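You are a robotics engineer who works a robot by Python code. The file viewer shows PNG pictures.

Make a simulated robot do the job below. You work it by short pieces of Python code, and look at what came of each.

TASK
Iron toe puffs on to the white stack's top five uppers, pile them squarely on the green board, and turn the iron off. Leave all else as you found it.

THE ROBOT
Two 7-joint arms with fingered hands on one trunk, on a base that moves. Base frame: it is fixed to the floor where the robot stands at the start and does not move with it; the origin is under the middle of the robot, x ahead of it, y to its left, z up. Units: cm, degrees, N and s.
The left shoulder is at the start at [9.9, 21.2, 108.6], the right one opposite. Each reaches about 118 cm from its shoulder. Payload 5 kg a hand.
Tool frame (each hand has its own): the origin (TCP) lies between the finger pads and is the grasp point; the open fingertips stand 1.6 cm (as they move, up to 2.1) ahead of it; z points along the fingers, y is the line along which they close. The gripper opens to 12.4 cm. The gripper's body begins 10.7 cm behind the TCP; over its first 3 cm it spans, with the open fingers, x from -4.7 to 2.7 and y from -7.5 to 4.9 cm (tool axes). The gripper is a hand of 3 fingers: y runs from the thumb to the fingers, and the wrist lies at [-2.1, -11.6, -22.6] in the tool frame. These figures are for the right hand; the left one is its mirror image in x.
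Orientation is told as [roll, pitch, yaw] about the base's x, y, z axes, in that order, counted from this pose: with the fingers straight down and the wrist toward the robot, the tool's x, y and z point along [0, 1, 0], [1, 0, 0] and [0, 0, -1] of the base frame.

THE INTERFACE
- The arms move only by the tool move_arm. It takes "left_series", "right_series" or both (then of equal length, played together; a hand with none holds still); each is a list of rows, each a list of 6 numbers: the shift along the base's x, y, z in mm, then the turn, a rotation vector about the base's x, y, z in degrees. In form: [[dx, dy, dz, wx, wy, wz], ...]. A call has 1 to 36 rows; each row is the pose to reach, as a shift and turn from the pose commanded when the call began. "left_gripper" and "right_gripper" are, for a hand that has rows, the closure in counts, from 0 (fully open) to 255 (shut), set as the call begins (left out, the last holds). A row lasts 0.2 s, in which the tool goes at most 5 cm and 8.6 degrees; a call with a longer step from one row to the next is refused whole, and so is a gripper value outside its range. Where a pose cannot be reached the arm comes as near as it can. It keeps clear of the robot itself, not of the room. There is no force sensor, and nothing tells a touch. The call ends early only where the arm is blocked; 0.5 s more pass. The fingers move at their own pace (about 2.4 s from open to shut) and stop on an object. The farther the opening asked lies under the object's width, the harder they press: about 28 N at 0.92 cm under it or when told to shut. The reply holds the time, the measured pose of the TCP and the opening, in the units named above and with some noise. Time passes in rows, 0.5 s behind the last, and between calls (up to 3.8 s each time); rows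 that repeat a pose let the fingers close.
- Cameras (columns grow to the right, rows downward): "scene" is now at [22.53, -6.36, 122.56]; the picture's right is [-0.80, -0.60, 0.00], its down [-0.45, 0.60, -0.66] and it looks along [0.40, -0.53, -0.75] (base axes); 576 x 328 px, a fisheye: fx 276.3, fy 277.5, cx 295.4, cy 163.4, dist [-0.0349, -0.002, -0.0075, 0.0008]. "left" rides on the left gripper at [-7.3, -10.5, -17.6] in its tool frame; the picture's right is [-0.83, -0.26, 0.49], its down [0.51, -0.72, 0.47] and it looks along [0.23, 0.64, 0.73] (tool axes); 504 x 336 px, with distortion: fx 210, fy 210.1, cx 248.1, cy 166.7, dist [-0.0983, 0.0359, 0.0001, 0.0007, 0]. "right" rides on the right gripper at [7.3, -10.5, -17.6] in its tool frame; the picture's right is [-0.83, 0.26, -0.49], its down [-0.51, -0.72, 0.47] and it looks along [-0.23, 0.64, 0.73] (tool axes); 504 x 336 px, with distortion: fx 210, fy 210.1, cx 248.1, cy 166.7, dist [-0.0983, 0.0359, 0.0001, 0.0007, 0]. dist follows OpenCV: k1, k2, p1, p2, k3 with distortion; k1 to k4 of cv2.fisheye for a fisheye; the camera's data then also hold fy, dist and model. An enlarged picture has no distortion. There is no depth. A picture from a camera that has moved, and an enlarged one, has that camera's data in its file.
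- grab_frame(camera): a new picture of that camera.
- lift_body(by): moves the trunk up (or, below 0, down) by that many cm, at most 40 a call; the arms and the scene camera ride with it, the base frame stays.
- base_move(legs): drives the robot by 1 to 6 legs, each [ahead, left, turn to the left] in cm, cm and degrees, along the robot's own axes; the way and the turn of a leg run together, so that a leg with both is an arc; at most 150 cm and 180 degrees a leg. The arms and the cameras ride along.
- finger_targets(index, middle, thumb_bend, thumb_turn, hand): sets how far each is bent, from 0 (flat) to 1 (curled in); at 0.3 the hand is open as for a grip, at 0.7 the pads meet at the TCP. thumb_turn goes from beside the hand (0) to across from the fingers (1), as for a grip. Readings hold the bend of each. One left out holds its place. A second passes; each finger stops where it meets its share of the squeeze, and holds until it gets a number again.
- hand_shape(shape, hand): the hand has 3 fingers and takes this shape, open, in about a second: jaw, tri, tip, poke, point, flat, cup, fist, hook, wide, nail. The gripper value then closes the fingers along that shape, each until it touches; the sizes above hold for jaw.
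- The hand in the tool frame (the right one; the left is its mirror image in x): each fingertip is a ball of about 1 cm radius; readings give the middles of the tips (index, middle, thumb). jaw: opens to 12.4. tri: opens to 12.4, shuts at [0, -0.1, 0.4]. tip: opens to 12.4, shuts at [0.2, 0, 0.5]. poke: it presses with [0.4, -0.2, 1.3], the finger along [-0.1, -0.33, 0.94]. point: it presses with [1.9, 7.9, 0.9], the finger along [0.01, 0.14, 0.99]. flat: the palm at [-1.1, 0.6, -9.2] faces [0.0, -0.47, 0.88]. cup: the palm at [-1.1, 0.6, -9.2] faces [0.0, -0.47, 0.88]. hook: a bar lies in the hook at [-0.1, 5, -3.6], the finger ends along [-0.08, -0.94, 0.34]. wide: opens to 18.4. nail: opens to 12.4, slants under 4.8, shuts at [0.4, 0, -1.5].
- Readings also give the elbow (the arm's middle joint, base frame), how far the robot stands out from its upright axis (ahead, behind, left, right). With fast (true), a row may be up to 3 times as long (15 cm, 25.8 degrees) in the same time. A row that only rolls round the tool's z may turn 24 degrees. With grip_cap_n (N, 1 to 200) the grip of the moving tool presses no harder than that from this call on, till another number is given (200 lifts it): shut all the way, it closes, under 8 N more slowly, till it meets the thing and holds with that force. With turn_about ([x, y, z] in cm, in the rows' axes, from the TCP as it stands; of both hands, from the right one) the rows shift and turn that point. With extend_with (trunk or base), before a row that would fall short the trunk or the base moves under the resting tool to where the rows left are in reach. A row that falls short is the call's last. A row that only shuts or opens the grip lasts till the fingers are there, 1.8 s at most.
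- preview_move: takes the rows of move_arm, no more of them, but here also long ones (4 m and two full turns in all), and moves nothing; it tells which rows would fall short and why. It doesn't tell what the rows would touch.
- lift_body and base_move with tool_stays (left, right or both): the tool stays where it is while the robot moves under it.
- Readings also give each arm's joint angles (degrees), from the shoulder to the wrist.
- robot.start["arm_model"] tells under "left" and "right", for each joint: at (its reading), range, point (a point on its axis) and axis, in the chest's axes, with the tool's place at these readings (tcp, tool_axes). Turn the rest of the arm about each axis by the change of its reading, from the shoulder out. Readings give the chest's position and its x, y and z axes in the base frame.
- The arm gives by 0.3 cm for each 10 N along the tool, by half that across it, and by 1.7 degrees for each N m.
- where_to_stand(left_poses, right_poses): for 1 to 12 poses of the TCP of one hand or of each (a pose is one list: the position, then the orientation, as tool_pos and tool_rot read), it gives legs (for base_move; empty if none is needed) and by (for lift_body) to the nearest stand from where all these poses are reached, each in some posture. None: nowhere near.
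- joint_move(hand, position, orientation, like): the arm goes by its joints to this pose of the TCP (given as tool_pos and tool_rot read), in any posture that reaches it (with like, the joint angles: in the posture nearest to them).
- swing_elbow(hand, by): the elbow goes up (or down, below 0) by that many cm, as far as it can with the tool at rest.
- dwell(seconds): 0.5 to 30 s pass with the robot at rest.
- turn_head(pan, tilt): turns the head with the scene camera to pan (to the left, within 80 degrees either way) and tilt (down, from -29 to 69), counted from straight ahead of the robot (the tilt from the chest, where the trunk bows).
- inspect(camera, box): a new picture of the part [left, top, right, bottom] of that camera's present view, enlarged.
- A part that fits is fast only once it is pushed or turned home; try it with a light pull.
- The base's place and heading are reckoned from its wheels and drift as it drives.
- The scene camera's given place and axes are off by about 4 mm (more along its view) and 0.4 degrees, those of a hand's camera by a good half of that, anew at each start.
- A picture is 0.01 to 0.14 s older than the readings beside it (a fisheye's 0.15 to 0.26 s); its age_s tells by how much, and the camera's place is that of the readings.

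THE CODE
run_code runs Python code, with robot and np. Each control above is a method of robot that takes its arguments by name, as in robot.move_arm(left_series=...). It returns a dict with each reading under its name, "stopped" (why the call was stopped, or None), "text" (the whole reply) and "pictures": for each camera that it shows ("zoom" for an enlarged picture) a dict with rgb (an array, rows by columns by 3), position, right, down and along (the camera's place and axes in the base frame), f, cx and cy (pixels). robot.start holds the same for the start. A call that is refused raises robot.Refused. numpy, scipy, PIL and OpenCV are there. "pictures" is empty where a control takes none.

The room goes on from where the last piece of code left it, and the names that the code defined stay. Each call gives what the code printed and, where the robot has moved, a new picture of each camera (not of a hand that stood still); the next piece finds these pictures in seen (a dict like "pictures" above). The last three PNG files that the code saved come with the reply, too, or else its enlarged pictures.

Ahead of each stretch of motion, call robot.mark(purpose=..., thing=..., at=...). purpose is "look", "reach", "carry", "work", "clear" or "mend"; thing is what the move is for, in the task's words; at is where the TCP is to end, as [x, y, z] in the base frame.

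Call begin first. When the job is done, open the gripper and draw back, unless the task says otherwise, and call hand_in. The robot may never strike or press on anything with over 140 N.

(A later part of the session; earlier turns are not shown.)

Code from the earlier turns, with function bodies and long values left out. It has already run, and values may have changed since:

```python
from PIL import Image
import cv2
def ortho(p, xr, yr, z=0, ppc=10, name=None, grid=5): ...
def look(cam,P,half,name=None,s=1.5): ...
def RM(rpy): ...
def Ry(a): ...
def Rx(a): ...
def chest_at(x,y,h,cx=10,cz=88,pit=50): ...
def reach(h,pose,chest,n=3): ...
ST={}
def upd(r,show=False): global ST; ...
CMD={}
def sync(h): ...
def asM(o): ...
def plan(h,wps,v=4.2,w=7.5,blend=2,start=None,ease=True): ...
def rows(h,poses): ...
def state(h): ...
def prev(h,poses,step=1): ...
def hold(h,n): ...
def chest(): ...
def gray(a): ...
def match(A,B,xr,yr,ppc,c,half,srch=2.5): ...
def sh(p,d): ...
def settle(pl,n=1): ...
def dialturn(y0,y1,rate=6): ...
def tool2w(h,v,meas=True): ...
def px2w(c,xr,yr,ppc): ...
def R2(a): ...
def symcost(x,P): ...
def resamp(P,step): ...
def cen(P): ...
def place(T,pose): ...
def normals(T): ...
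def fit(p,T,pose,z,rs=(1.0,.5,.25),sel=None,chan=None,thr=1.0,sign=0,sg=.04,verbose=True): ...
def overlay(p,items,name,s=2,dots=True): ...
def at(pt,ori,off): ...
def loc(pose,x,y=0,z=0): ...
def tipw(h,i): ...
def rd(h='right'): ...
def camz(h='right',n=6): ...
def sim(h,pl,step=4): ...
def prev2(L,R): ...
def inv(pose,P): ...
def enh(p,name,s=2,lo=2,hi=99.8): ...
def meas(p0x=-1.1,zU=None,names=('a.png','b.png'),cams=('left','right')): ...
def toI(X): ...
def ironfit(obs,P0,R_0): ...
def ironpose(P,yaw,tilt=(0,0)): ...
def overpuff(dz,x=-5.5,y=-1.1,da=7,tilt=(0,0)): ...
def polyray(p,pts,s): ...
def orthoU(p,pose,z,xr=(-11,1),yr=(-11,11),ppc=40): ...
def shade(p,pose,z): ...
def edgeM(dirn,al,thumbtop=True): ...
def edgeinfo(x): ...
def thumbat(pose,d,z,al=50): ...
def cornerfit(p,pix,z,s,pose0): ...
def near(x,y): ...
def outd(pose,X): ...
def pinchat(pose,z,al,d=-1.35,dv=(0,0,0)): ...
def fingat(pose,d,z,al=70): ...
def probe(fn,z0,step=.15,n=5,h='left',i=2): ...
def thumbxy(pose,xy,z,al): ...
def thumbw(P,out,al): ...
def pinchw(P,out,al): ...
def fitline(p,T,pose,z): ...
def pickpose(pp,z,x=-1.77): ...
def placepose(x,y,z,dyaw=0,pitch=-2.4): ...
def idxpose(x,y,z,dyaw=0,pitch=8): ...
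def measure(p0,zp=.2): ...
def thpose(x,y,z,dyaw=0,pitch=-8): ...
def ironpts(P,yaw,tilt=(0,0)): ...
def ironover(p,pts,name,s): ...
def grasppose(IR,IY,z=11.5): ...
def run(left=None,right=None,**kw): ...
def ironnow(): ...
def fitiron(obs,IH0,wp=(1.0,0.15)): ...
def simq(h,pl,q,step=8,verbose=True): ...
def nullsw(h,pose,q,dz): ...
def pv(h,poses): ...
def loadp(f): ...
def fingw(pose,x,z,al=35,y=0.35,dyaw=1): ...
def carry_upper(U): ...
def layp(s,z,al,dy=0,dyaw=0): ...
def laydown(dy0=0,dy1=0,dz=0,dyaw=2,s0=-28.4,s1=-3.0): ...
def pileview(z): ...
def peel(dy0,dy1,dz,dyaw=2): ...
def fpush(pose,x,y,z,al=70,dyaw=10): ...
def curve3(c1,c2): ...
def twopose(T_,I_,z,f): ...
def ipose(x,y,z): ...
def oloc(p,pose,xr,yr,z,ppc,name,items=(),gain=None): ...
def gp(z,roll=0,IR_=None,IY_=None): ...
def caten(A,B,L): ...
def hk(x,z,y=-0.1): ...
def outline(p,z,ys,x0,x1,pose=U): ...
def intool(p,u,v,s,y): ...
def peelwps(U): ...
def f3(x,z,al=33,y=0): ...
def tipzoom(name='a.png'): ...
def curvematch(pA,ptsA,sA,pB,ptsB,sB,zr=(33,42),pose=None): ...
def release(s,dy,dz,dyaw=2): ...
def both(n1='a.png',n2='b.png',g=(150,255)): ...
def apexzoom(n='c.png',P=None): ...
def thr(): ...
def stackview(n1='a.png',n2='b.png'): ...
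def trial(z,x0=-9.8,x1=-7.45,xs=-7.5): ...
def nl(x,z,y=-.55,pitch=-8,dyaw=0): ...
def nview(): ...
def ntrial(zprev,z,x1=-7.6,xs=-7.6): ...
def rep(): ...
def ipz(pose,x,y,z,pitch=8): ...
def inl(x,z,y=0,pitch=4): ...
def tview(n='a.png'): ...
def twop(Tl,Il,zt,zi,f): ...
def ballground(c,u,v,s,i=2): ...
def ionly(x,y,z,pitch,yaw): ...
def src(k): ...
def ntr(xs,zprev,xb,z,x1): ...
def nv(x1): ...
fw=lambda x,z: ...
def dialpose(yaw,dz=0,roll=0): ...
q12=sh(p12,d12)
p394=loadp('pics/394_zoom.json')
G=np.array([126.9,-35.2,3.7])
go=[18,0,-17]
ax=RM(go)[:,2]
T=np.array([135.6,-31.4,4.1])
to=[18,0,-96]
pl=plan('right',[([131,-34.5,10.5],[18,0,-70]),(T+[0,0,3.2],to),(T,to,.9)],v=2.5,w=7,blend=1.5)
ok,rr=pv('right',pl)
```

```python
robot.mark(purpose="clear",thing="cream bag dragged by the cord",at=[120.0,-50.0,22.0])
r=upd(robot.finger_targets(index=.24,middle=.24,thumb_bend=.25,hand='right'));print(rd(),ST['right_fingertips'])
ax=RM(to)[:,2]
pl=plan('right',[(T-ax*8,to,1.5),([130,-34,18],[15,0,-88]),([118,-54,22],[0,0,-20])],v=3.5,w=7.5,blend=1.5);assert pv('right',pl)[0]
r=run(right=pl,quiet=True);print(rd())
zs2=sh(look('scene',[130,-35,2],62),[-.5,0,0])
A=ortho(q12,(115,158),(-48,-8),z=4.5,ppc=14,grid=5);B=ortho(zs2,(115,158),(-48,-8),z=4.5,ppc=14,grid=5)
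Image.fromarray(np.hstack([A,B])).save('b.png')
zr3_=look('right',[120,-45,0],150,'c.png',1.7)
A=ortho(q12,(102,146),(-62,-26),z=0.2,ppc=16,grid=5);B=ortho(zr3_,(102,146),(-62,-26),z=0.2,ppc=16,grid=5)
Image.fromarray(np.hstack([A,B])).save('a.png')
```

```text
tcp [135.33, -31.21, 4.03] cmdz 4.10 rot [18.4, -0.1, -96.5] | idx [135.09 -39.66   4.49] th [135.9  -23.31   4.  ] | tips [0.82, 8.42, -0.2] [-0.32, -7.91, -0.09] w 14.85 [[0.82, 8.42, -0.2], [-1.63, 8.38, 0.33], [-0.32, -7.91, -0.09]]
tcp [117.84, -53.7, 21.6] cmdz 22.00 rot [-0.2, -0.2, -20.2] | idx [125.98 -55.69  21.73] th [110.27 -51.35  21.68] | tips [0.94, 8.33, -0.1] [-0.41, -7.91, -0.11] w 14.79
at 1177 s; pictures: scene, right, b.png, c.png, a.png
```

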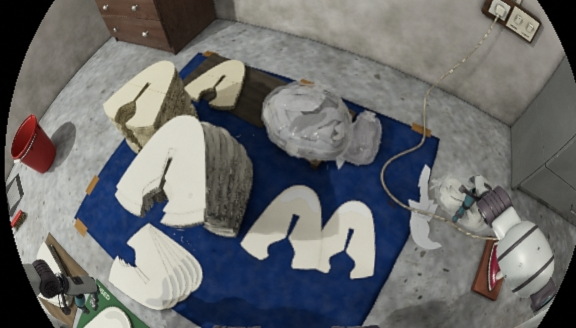

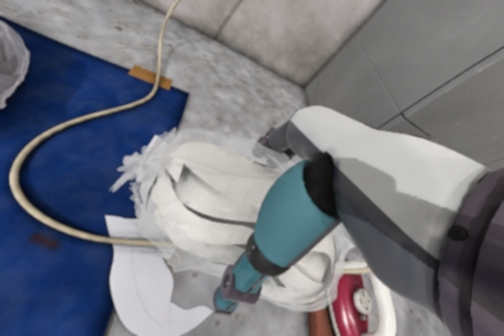

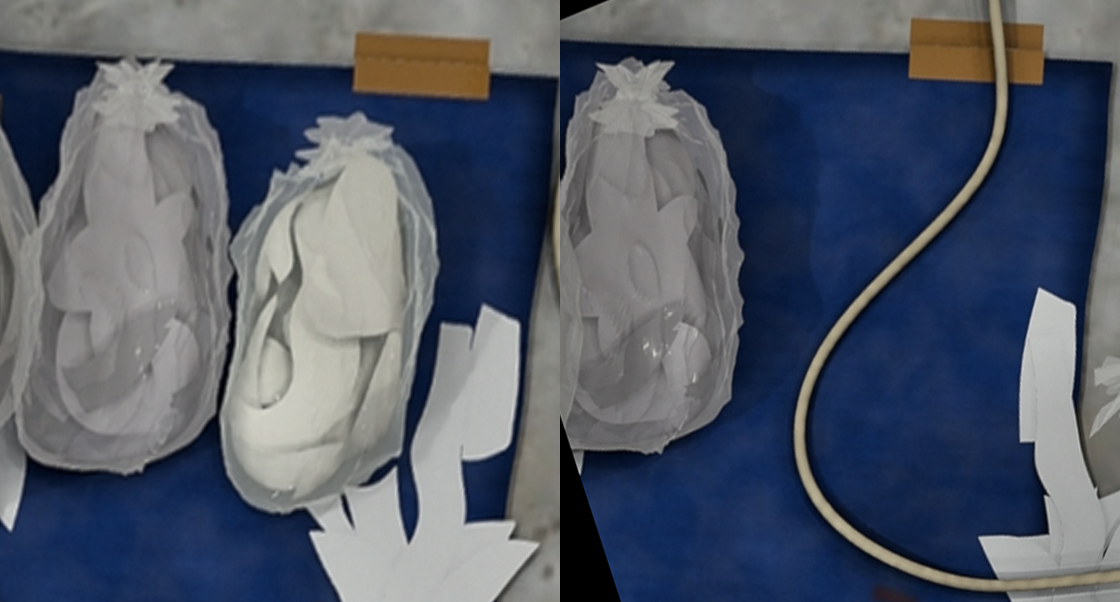

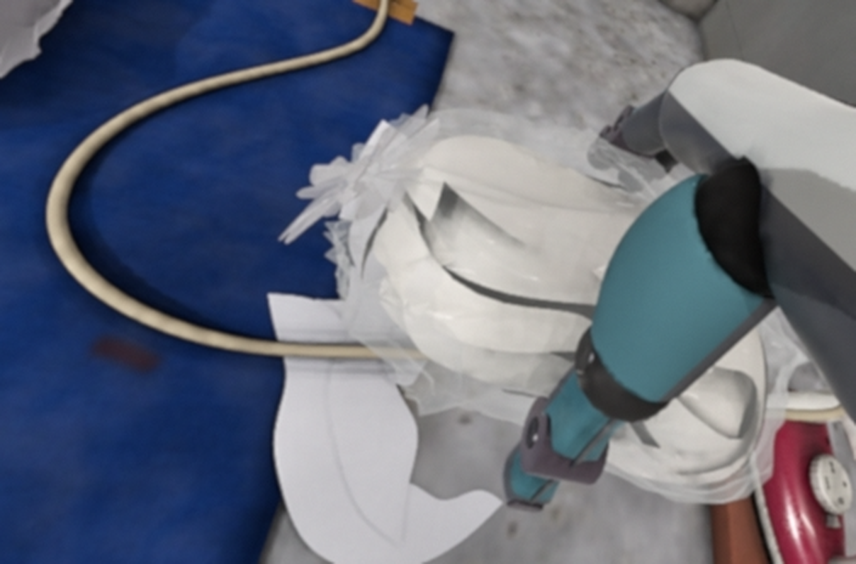

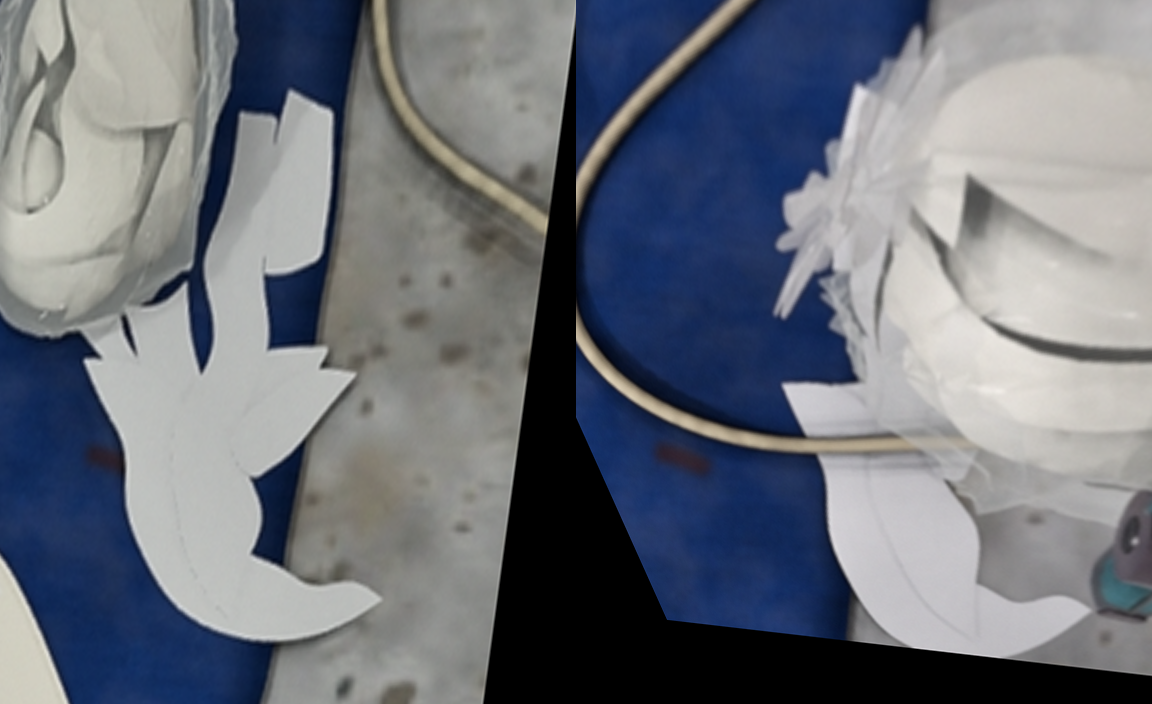

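```python
robot.mark(purpose="mend",thing="cream bag dragged by the cord",at=[135.6,-31.3,4.4])
r=run(right=[CMD['right']],rg=255,grip_cap_n=18,quiet=True);print(rd(),ST['right_fingertips'],ST['right_bend'])
zs3=sh(look('scene',[122,-43,0],42,'b.png',1.5),[-.5,0,0])
A=ortho(q12,(102,146),(-62,-26),z=0.2,ppc=18,grid=2);B=ortho(zs3,(102,146),(-62,-26),z=0.2,ppc=18,grid=2)
Image.fromarray(np.hstack([A,B])).save('a.png')
zr2=look('right',np.array(ST['right_tool_pos']),170,'c.png',1.7)
```

```text
tcp [117.84, -53.72, 21.6] cmdz 22.00 rot [-0.2, -0.1, -20.3] | idx [125.08 -55.46  21.25] th [110.56 -51.05  21.58] | tips [0.88, 7.39, 0.36] [-0.02, -7.76, 0.01] w 12.46 [[0.88, 7.39, 0.36], [-1.61, 6.79, 0.47], [-0.02, -7.76, 0.01]] [0.28, 0.32, 0.35, 0.97]
at 1177 s; pictures: scene, right, b.png, a.png, c.png
```

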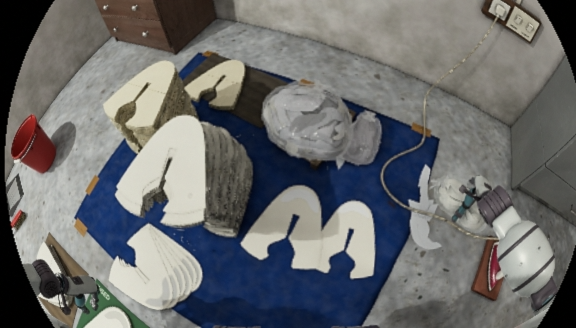

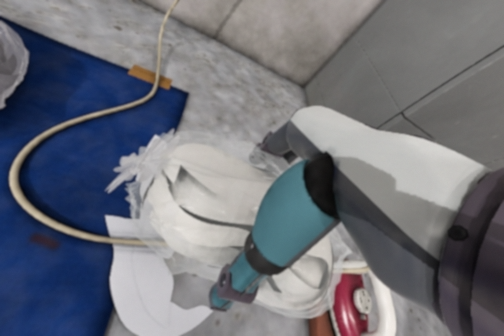

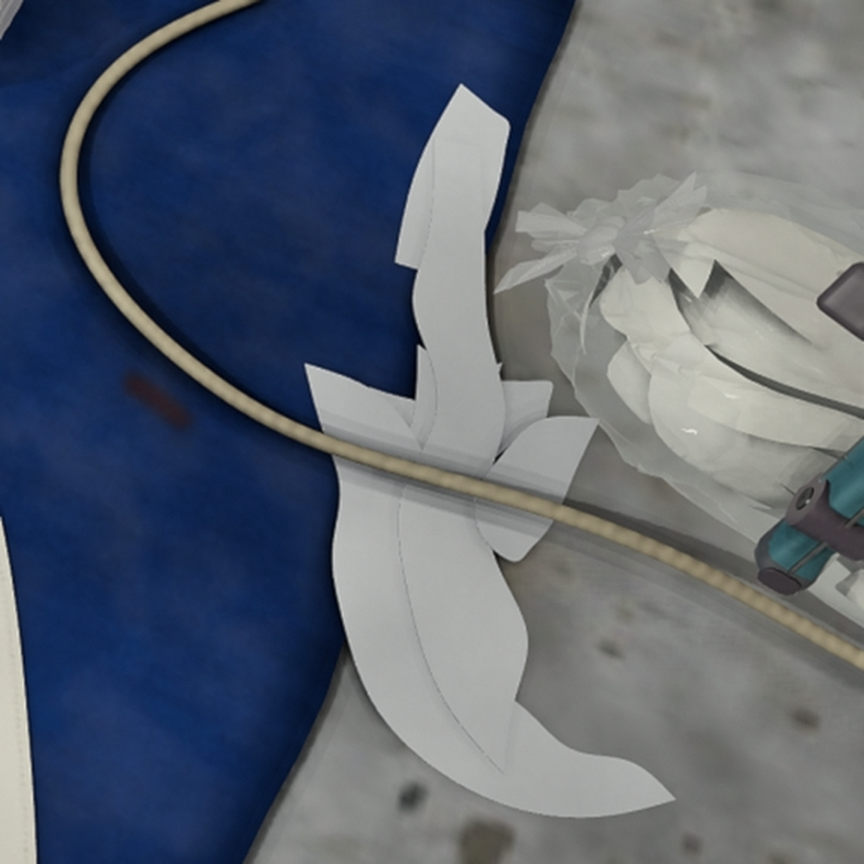

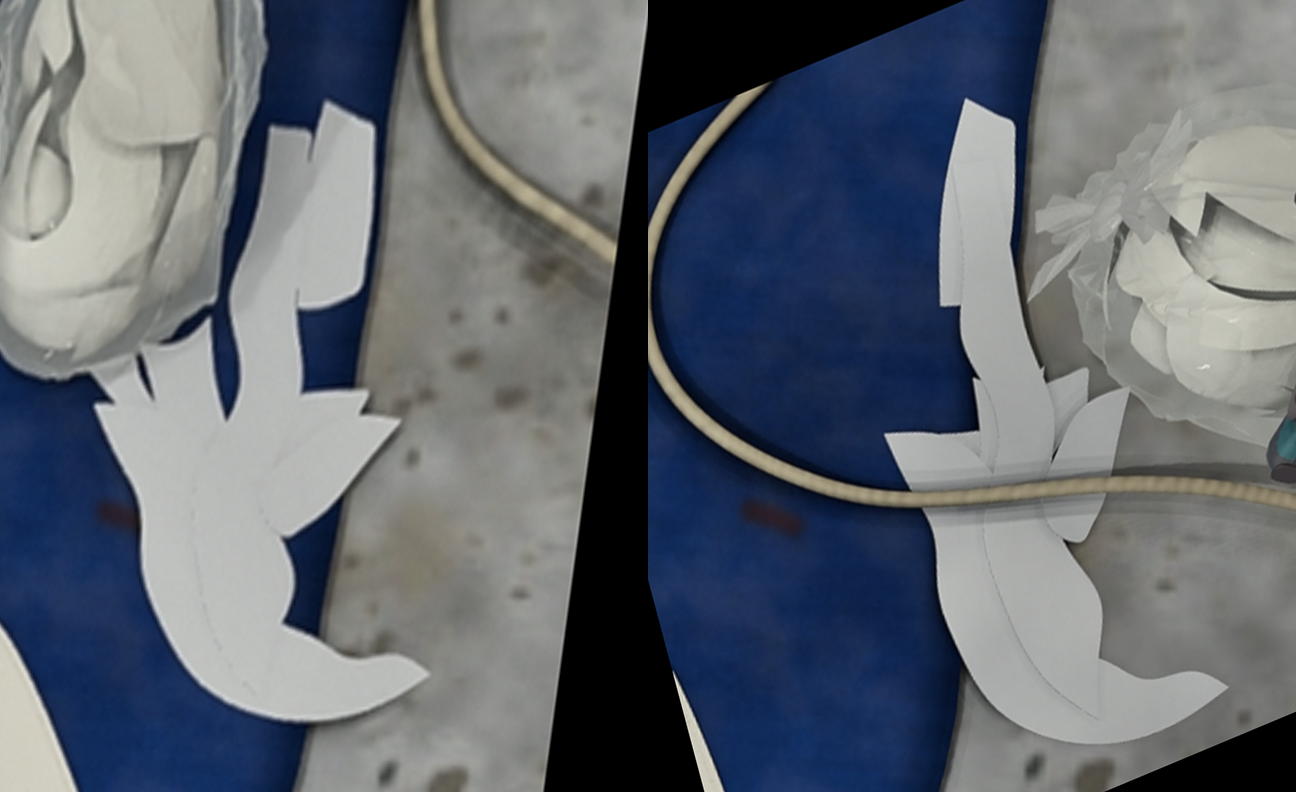

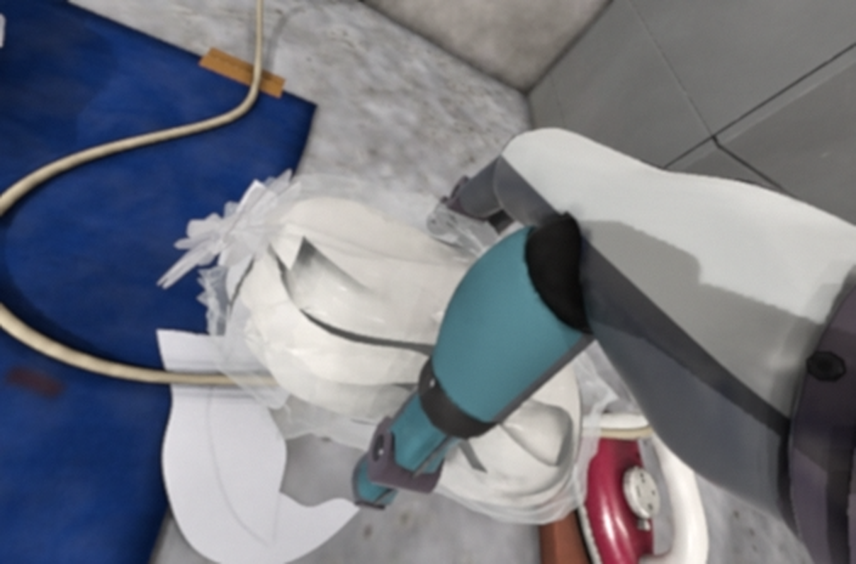

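```python
T=np.array([136.3,-31.4,4.5]);to=[18,0,-96]
pl=plan('right',[([129,-38,16],[14,0,-75]),(T+[0,0,3.5],to),(T,to,1.0)],v=3.2,w=7.5,blend=1.5);ok,rr=pv('right',pl);print(ok,len(pl));assert ok
r=run(right=pl,quiet=True);print(rd())
robot.mark(purpose="clear",thing="cream bag dragged by the cord",at=[128.0,-36.0,17.0])
pl=[(T+[0,-.2*k,.1*k],RM(to)) for k in (1,2,3,4,4)]
r=run(right=pl,rg=0,quiet=True);print(rd())
za=look('right',[135,-31,3],170,'a.png',1.7)
pl=plan('right',[(T+[0,-.8,.4]-RM(to)[:,2]*7,to)],v=1.8,blend=1)
r=run(right=pl,quiet=True);print(rd())
zb2=look('right',[135,-31,3],170,'b.png',1.7)
```

```text
True 17
tcp [136.25, -31.32, 4.51] cmdz 4.50 rot [18.1, 0.1, -96.2] | idx [136.65 -37.28   4.2 ] th [137.14 -25.25   4.05] | tips [0.9, 5.88, 0.61] [0.07, -6.13, 0.52] w 10.41
tcp [136.27, -32.01, 4.47] cmdz 4.90 rot [18.3, -0.1, -96.2] | idx [135.34 -42.02   6.55] th [136.65 -21.67   6.25] | tips [0.8, 10.06, -1.91] [-0.14, -10.32, -1.94] w 18.37
tcp [133.93, -31.72, 11.16] cmdz 11.56 rot [18.3, -0.1, -96.2] | idx [133.   -41.73  13.24] th [134.4  -21.37  13.07] | tips [0.8, 10.06, -1.91] [-0.01, -10.34, -2.03] w 18.37
at 1184 s; pictures: scene, right, a.png, b.png
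```

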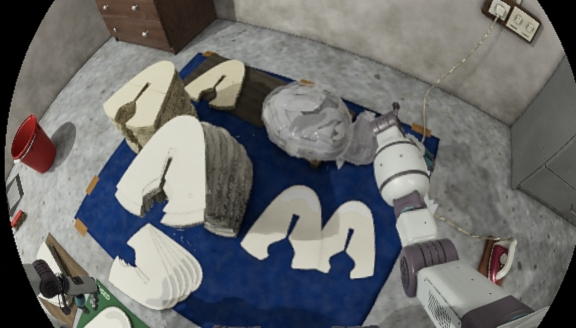

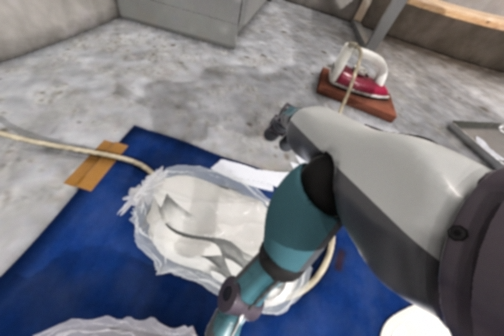

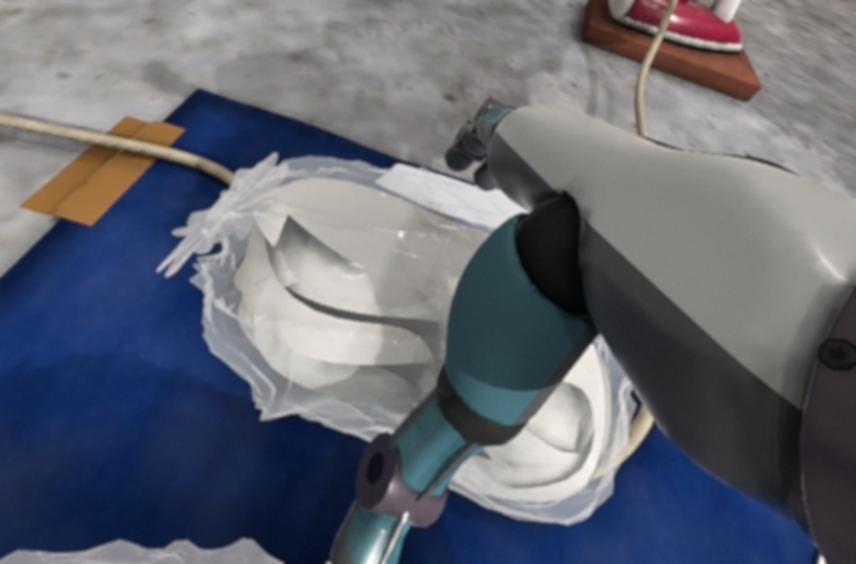

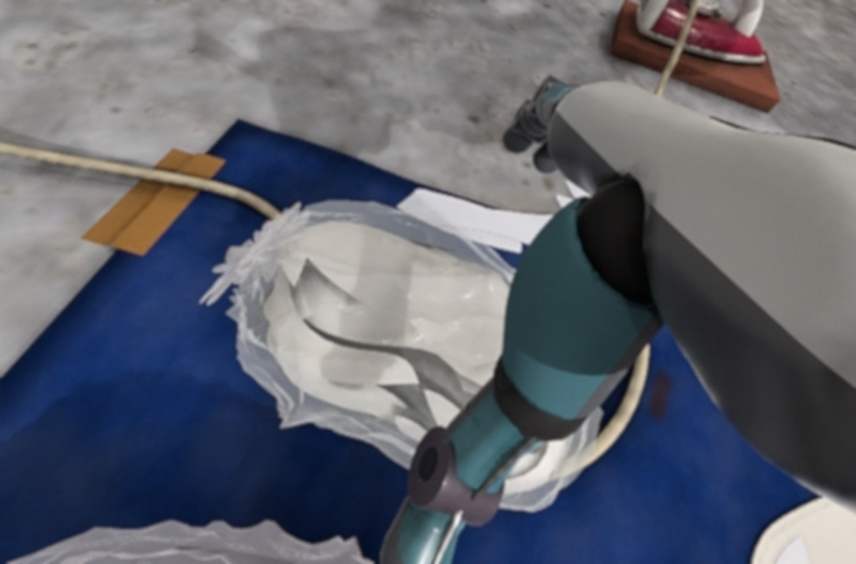

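```python
robot.mark(purpose="mend",thing="scraps dragged by the bag",at=[114.0,-50.0,1.5])
pl=plan('right',[([129,-35,16],[14,0,-86]),([114,-53,15],[0,0,-10])],v=3.5,w=7.5,blend=1.5);assert pv('right',pl)[0]
r=run(right=pl,quiet=True)
r=upd(robot.hand_shape(shape='jaw',hand='right'));print(rd())
zs2=sh(look('scene',[132,-30,2],55),[-.5,0,0])
A=ortho(q12,(115,158),(-48,-8),z=4.5,ppc=14,grid=5);B=ortho(zs2,(115,158),(-48,-8),z=4.5,ppc=14,grid=5)
Image.fromarray(np.hstack([A,B])).save('b.png')
zr3_=look('right',[120,-45,0],110,'c.png',1.9)
A=ortho(q12,(102,146),(-62,-26),z=0.2,ppc=18,grid=2);B=ortho(zr3_,(102,146),(-62,-26),z=0.2,ppc=18,grid=2)
Image.fromarray(np.hstack([A,B])).save('a.png')
```

```text
tcp [113.93, -52.75, 14.78] cmdz 15.00 rot [0.0, -0.1, -10.2] | idx [121.02 -53.19  14.53] th [106.69 -51.23  14.61] | tips [0.82, 7.06, 0.26] [0.21, -7.39, 0.16] w 11.65
at 1189 s; pictures: scene, right, b.png, c.png, a.png
```

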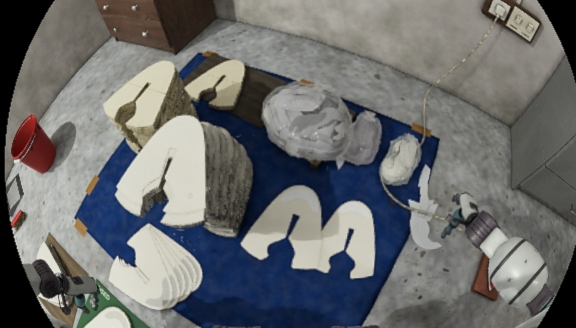

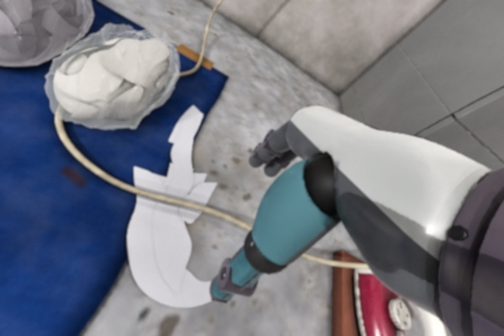

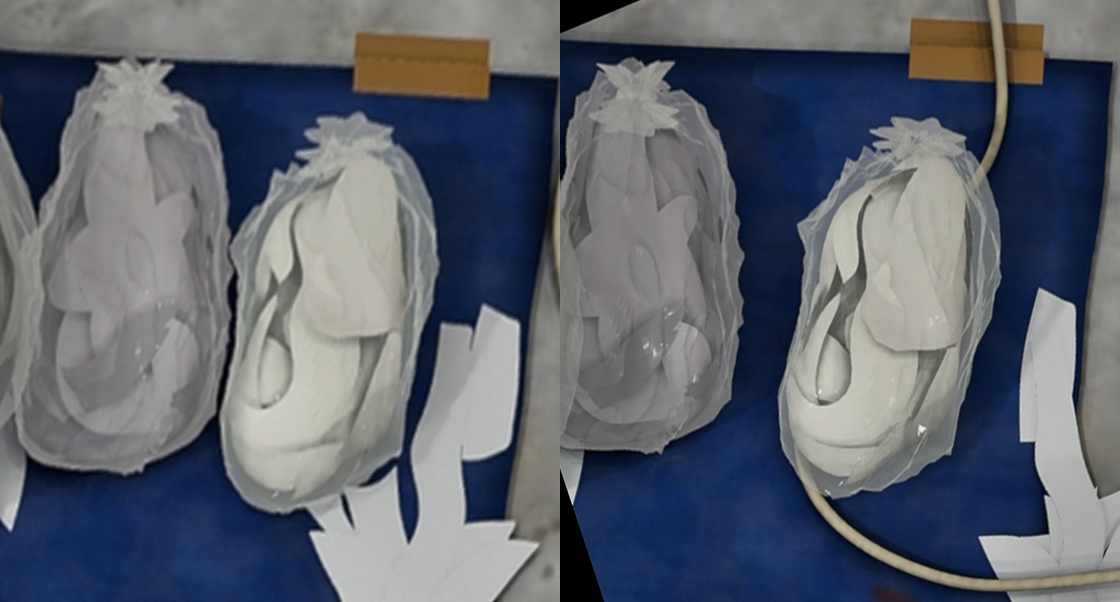

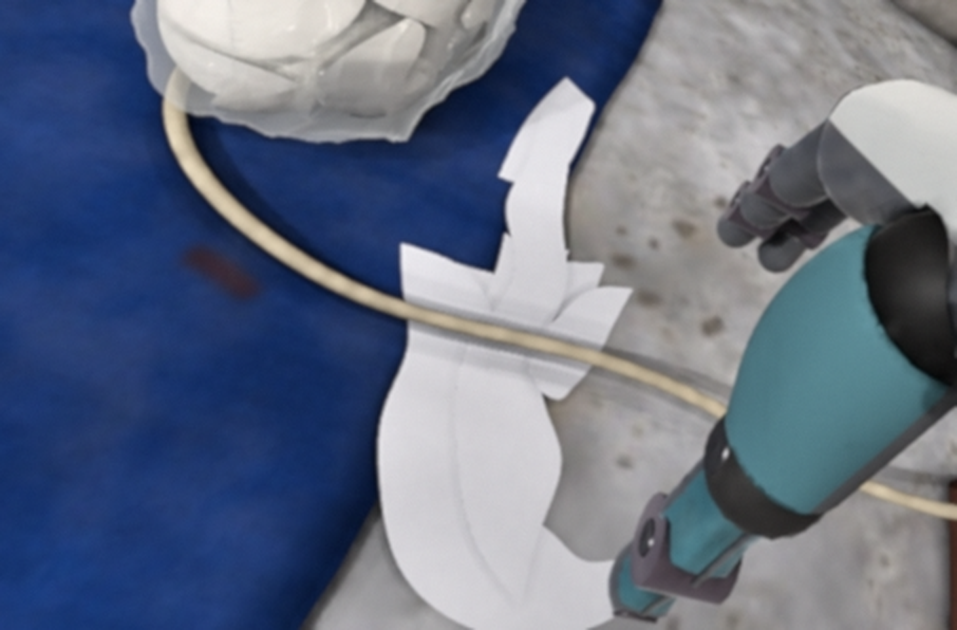

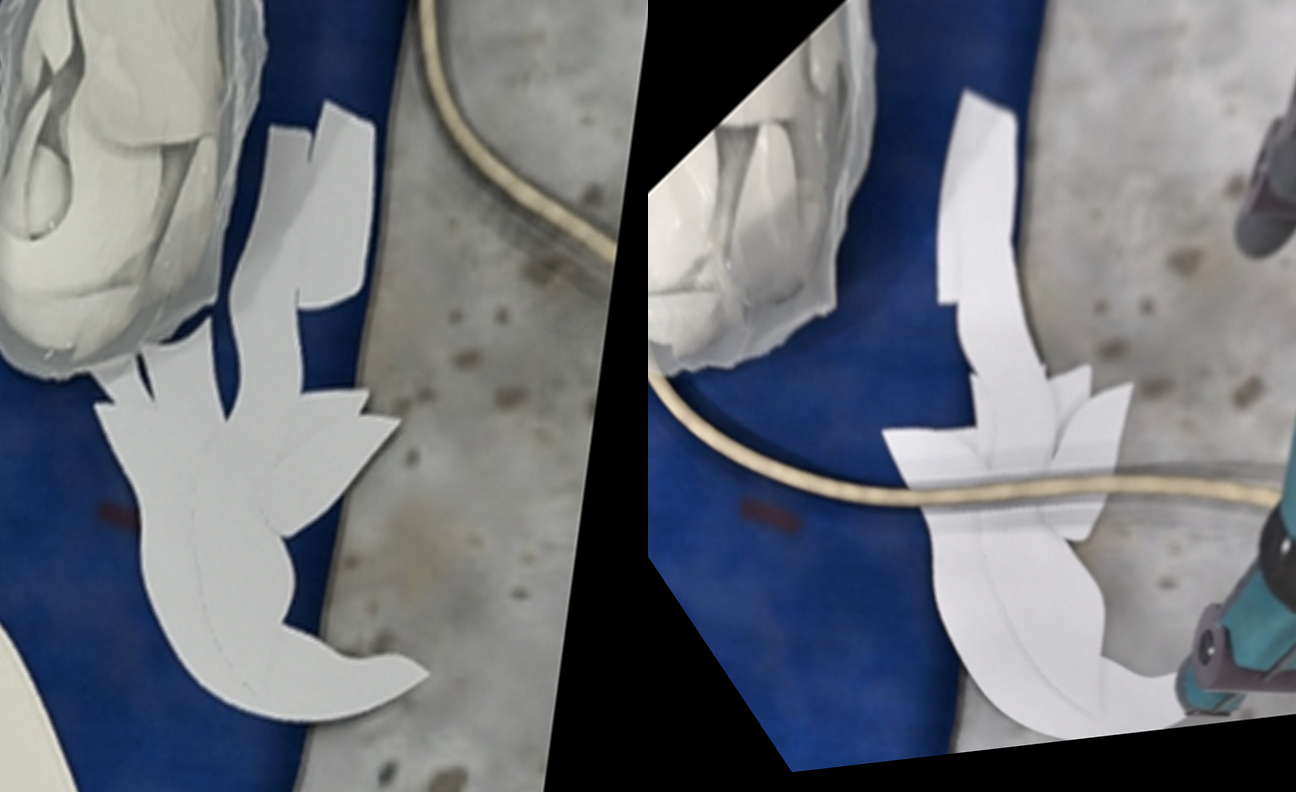

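```python
def enh(im,lo,hi): return np.clip((im.astype(float)-lo)*255/(hi-lo),0,255).astype(np.uint8)
def gridz(im,xr,yr,ppc,step=2):
    im=np.ascontiguousarray(im)
    for x in range(int(np.ceil(xr[0])),int(xr[1])+1):
        if x%step: continue
        r_=int((xr[1]-x)*ppc);cv2.putText(im,str(x),(1,r_+4),0,.4,(255,0,0),1)
        for y in range(int(np.ceil(yr[0])),int(yr[1])+1):
            if y%step==0: cv2.circle(im,(int((yr[1]-y)*ppc),r_),1,(255,80,0),-1)
    for y in range(int(np.ceil(yr[0])),int(yr[1])+1):
        if y%step==0: cv2.putText(im,str(-y),(int((yr[1]-y)*ppc)-7,11),0,.4,(255,0,0),1)
    return im
zs4=sh(look('scene',[121,-47,0],30),[-.5,0,0]);zr4_=look('right',[120,-47,0],70)
xr,yr=(103,142),(-60,-36)
A=gridz(enh(ortho(zs4,xr,yr,z=0.3,ppc=24,grid=0),120,215),xr,yr,24);B=gridz(enh(ortho(zr4_,xr,yr,z=0.3,ppc=24,grid=0),150,240),xr,yr,24)
Image.fromarray(np.hstack([A,B])).save('a.png')
yr2=(-52,-28)
A=gridz(enh(ortho(q12,xr,yr2,z=0.3,ppc=24,grid=0),130,215),xr,yr2,24);B=gridz(enh(ortho(sh(p394,[-.5,0,0]),xr,yr2,z=0.3,ppc=24,grid=0),130,215),xr,yr2,24)
Image.fromarray(np.hstack([A,B])).save('b.png')
z5=look('right',[121,-48,0],32);Image.fromarray(enh(z5['rgb'],120,245)).resize((1008,672),Image.LANCZOS).save('c.png')
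```

```text
at 1192 s; pictures: a.png, b.png, c.png
```

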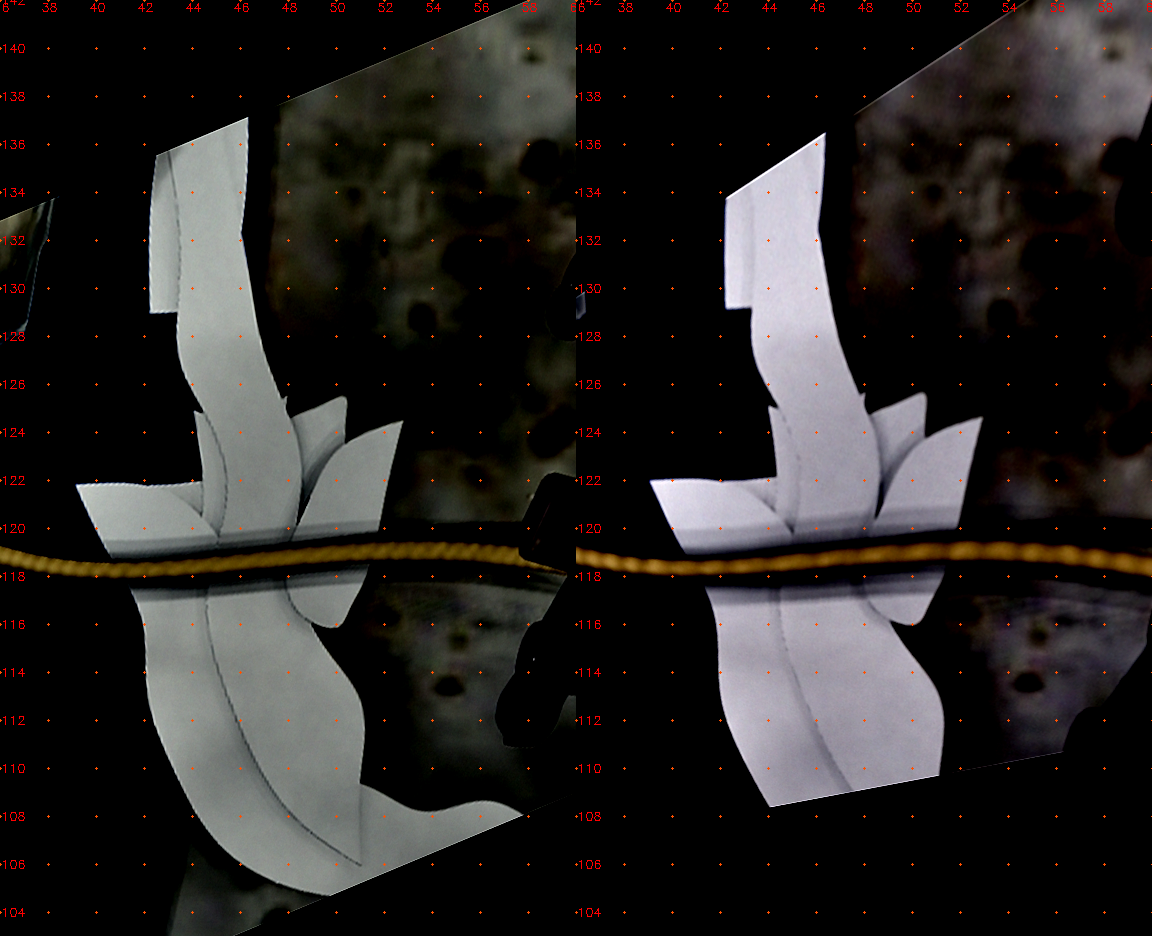

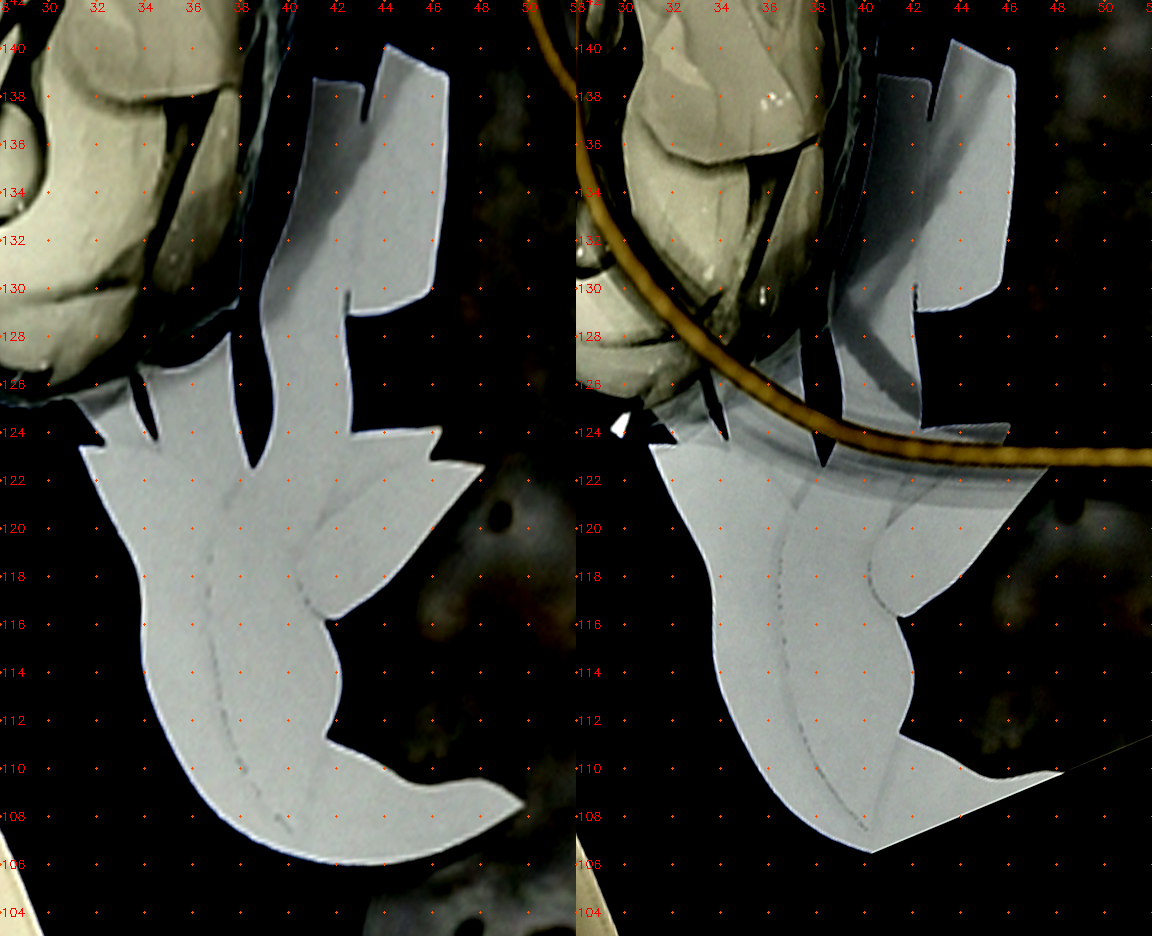

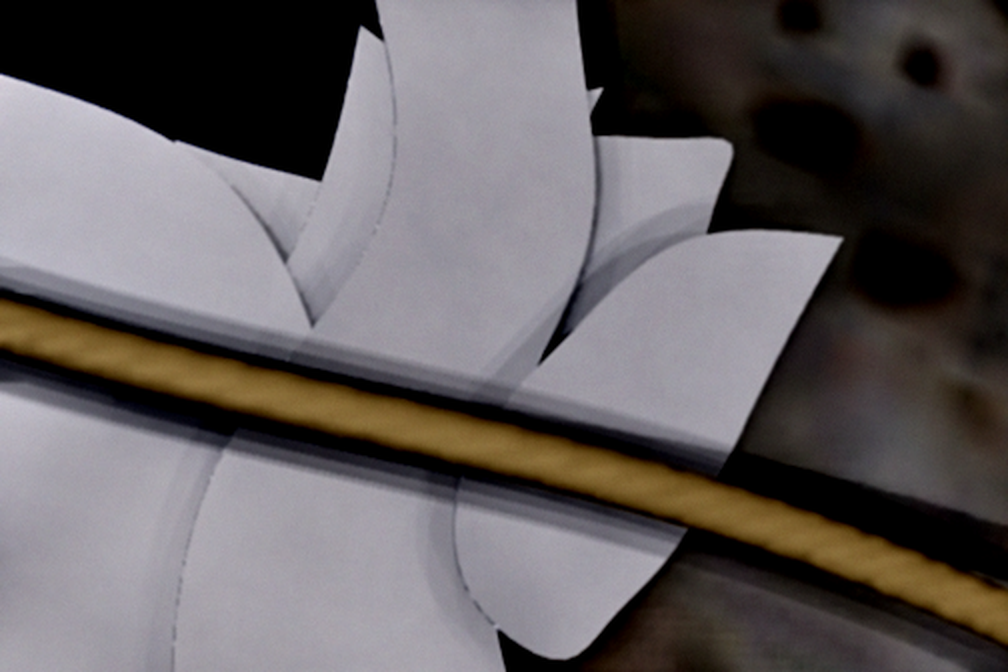

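```python
so=[0,0,-24]
S0=np.array([118.3,-45.6,0.])
def sp(d,z): return (S0+[d[0],d[1],z],so)
pl=plan('right',[sp((0,0),4.5),(*sp((0,0),2.3),1.2),(*sp((0,0),1.75),.35)],v=3,blend=1.2);assert pv('right',pl+plan('right',[sp((1,8),1.5)],start=pl[-1]))[0]
r=run(right=pl,rg=122,grip_cap_n=8,quiet=True)
def tips(): print([tipw('right',i).round(2) for i in range(3)],'tcp z',ST['right_tool_pos'][2],'cmd',round(CMD['right'][0][2],2),ST['right_fingertips'],ST['right_tool_rot'])
tips()
def sview():
    z=sh(look('scene',[121,-43,0],44),[-.5,0,0]);xr,yr=(102,142),(-60,-28)
    A=gridz(enh(ortho(q12,xr,yr,z=0.3,ppc=20,grid=0),60,215),xr,yr,20);B=gridz(enh(ortho(z,xr,yr,z=0.3,ppc=20,grid=0),60,215),xr,yr,20)
    Image.fromarray(np.hstack([A,B])).save('a.png')
    z=look('right',np.array(ST['right_tool_pos'])+[0,2,-1],130);Image.fromarray(enh(z['rgb'],30,250)).resize((907,605),Image.LANCZOS).save('b.png')
sview()
```

```text
[array([122.52, -46.34,   1.43]), array([121.46, -48.57,   1.39]), array([114.  , -43.68,   1.75])] tcp z 1.96 cmd 1.75 [[0.93, 4.26, 0.48], [-1.54, 4.19, 0.52], [-0.11, -4.61, 0.27]] [0.0, 0.7, -24.0]
at 1196 s; pictures: scene, right, a.png, b.png
```

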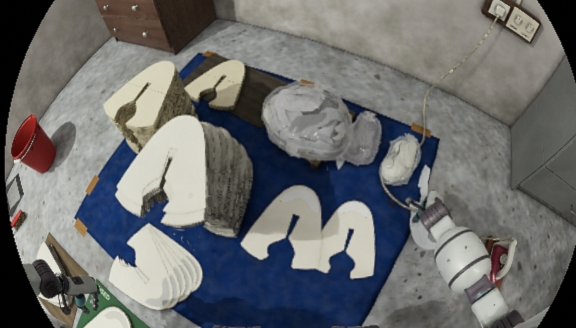

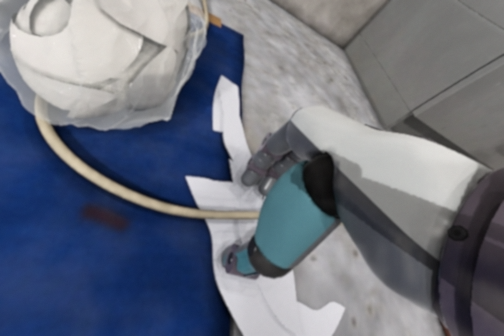

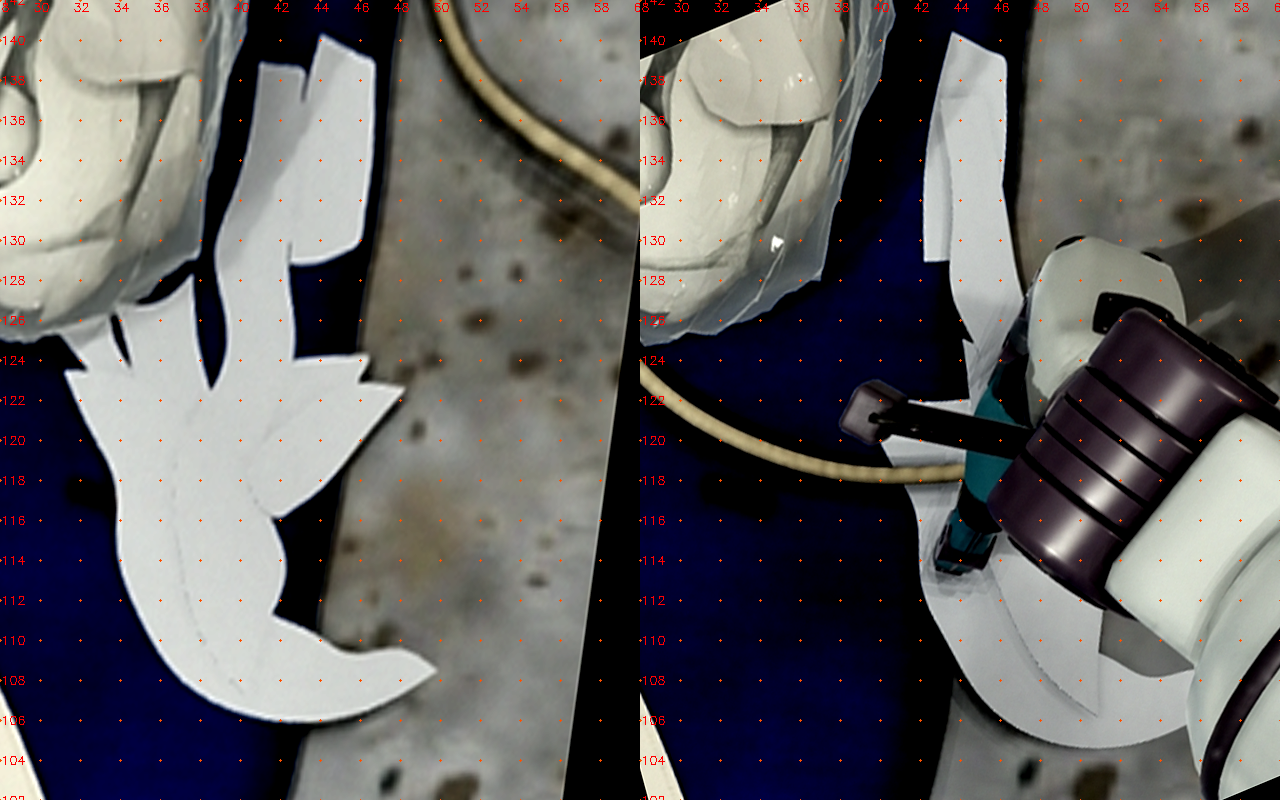

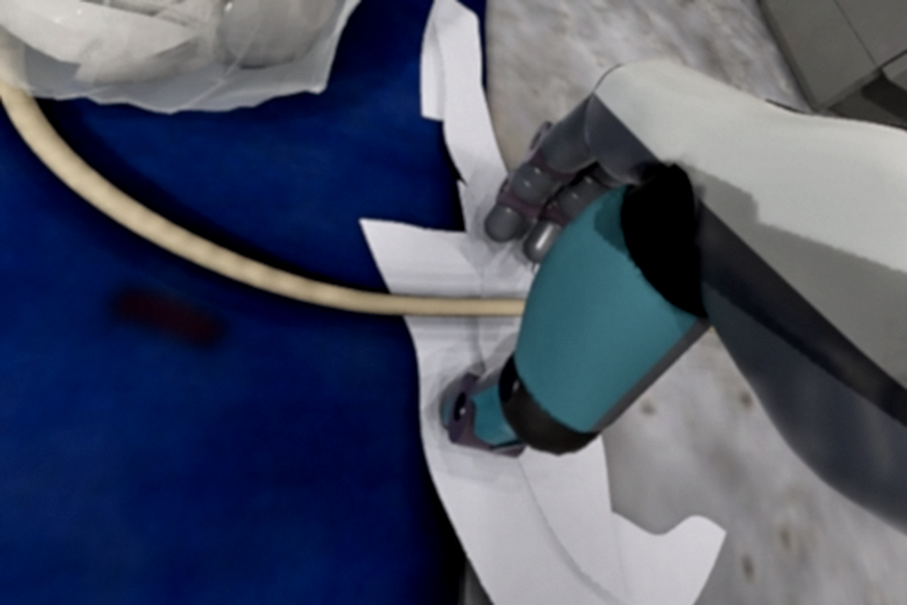

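```python
so=[0,-1,-24]
pl=plan('right',[sp((0.45,3),1.9)],v=.7,blend=1)
r=run(right=pl,quiet=True);tips();sview()
```

```text
[array([123.13, -43.57,   1.7 ]), array([122.06, -45.79,   1.65]), array([115.27, -40.8 ,   1.67])] tcp z 2.1 cmd 1.9 [[0.93, 4.26, 0.48], [-1.54, 4.19, 0.52], [0.23, -4.05, 0.36]] [0.1, -1.0, -24.2]
at 1198 s; pictures: scene, right, a.png, b.png
```

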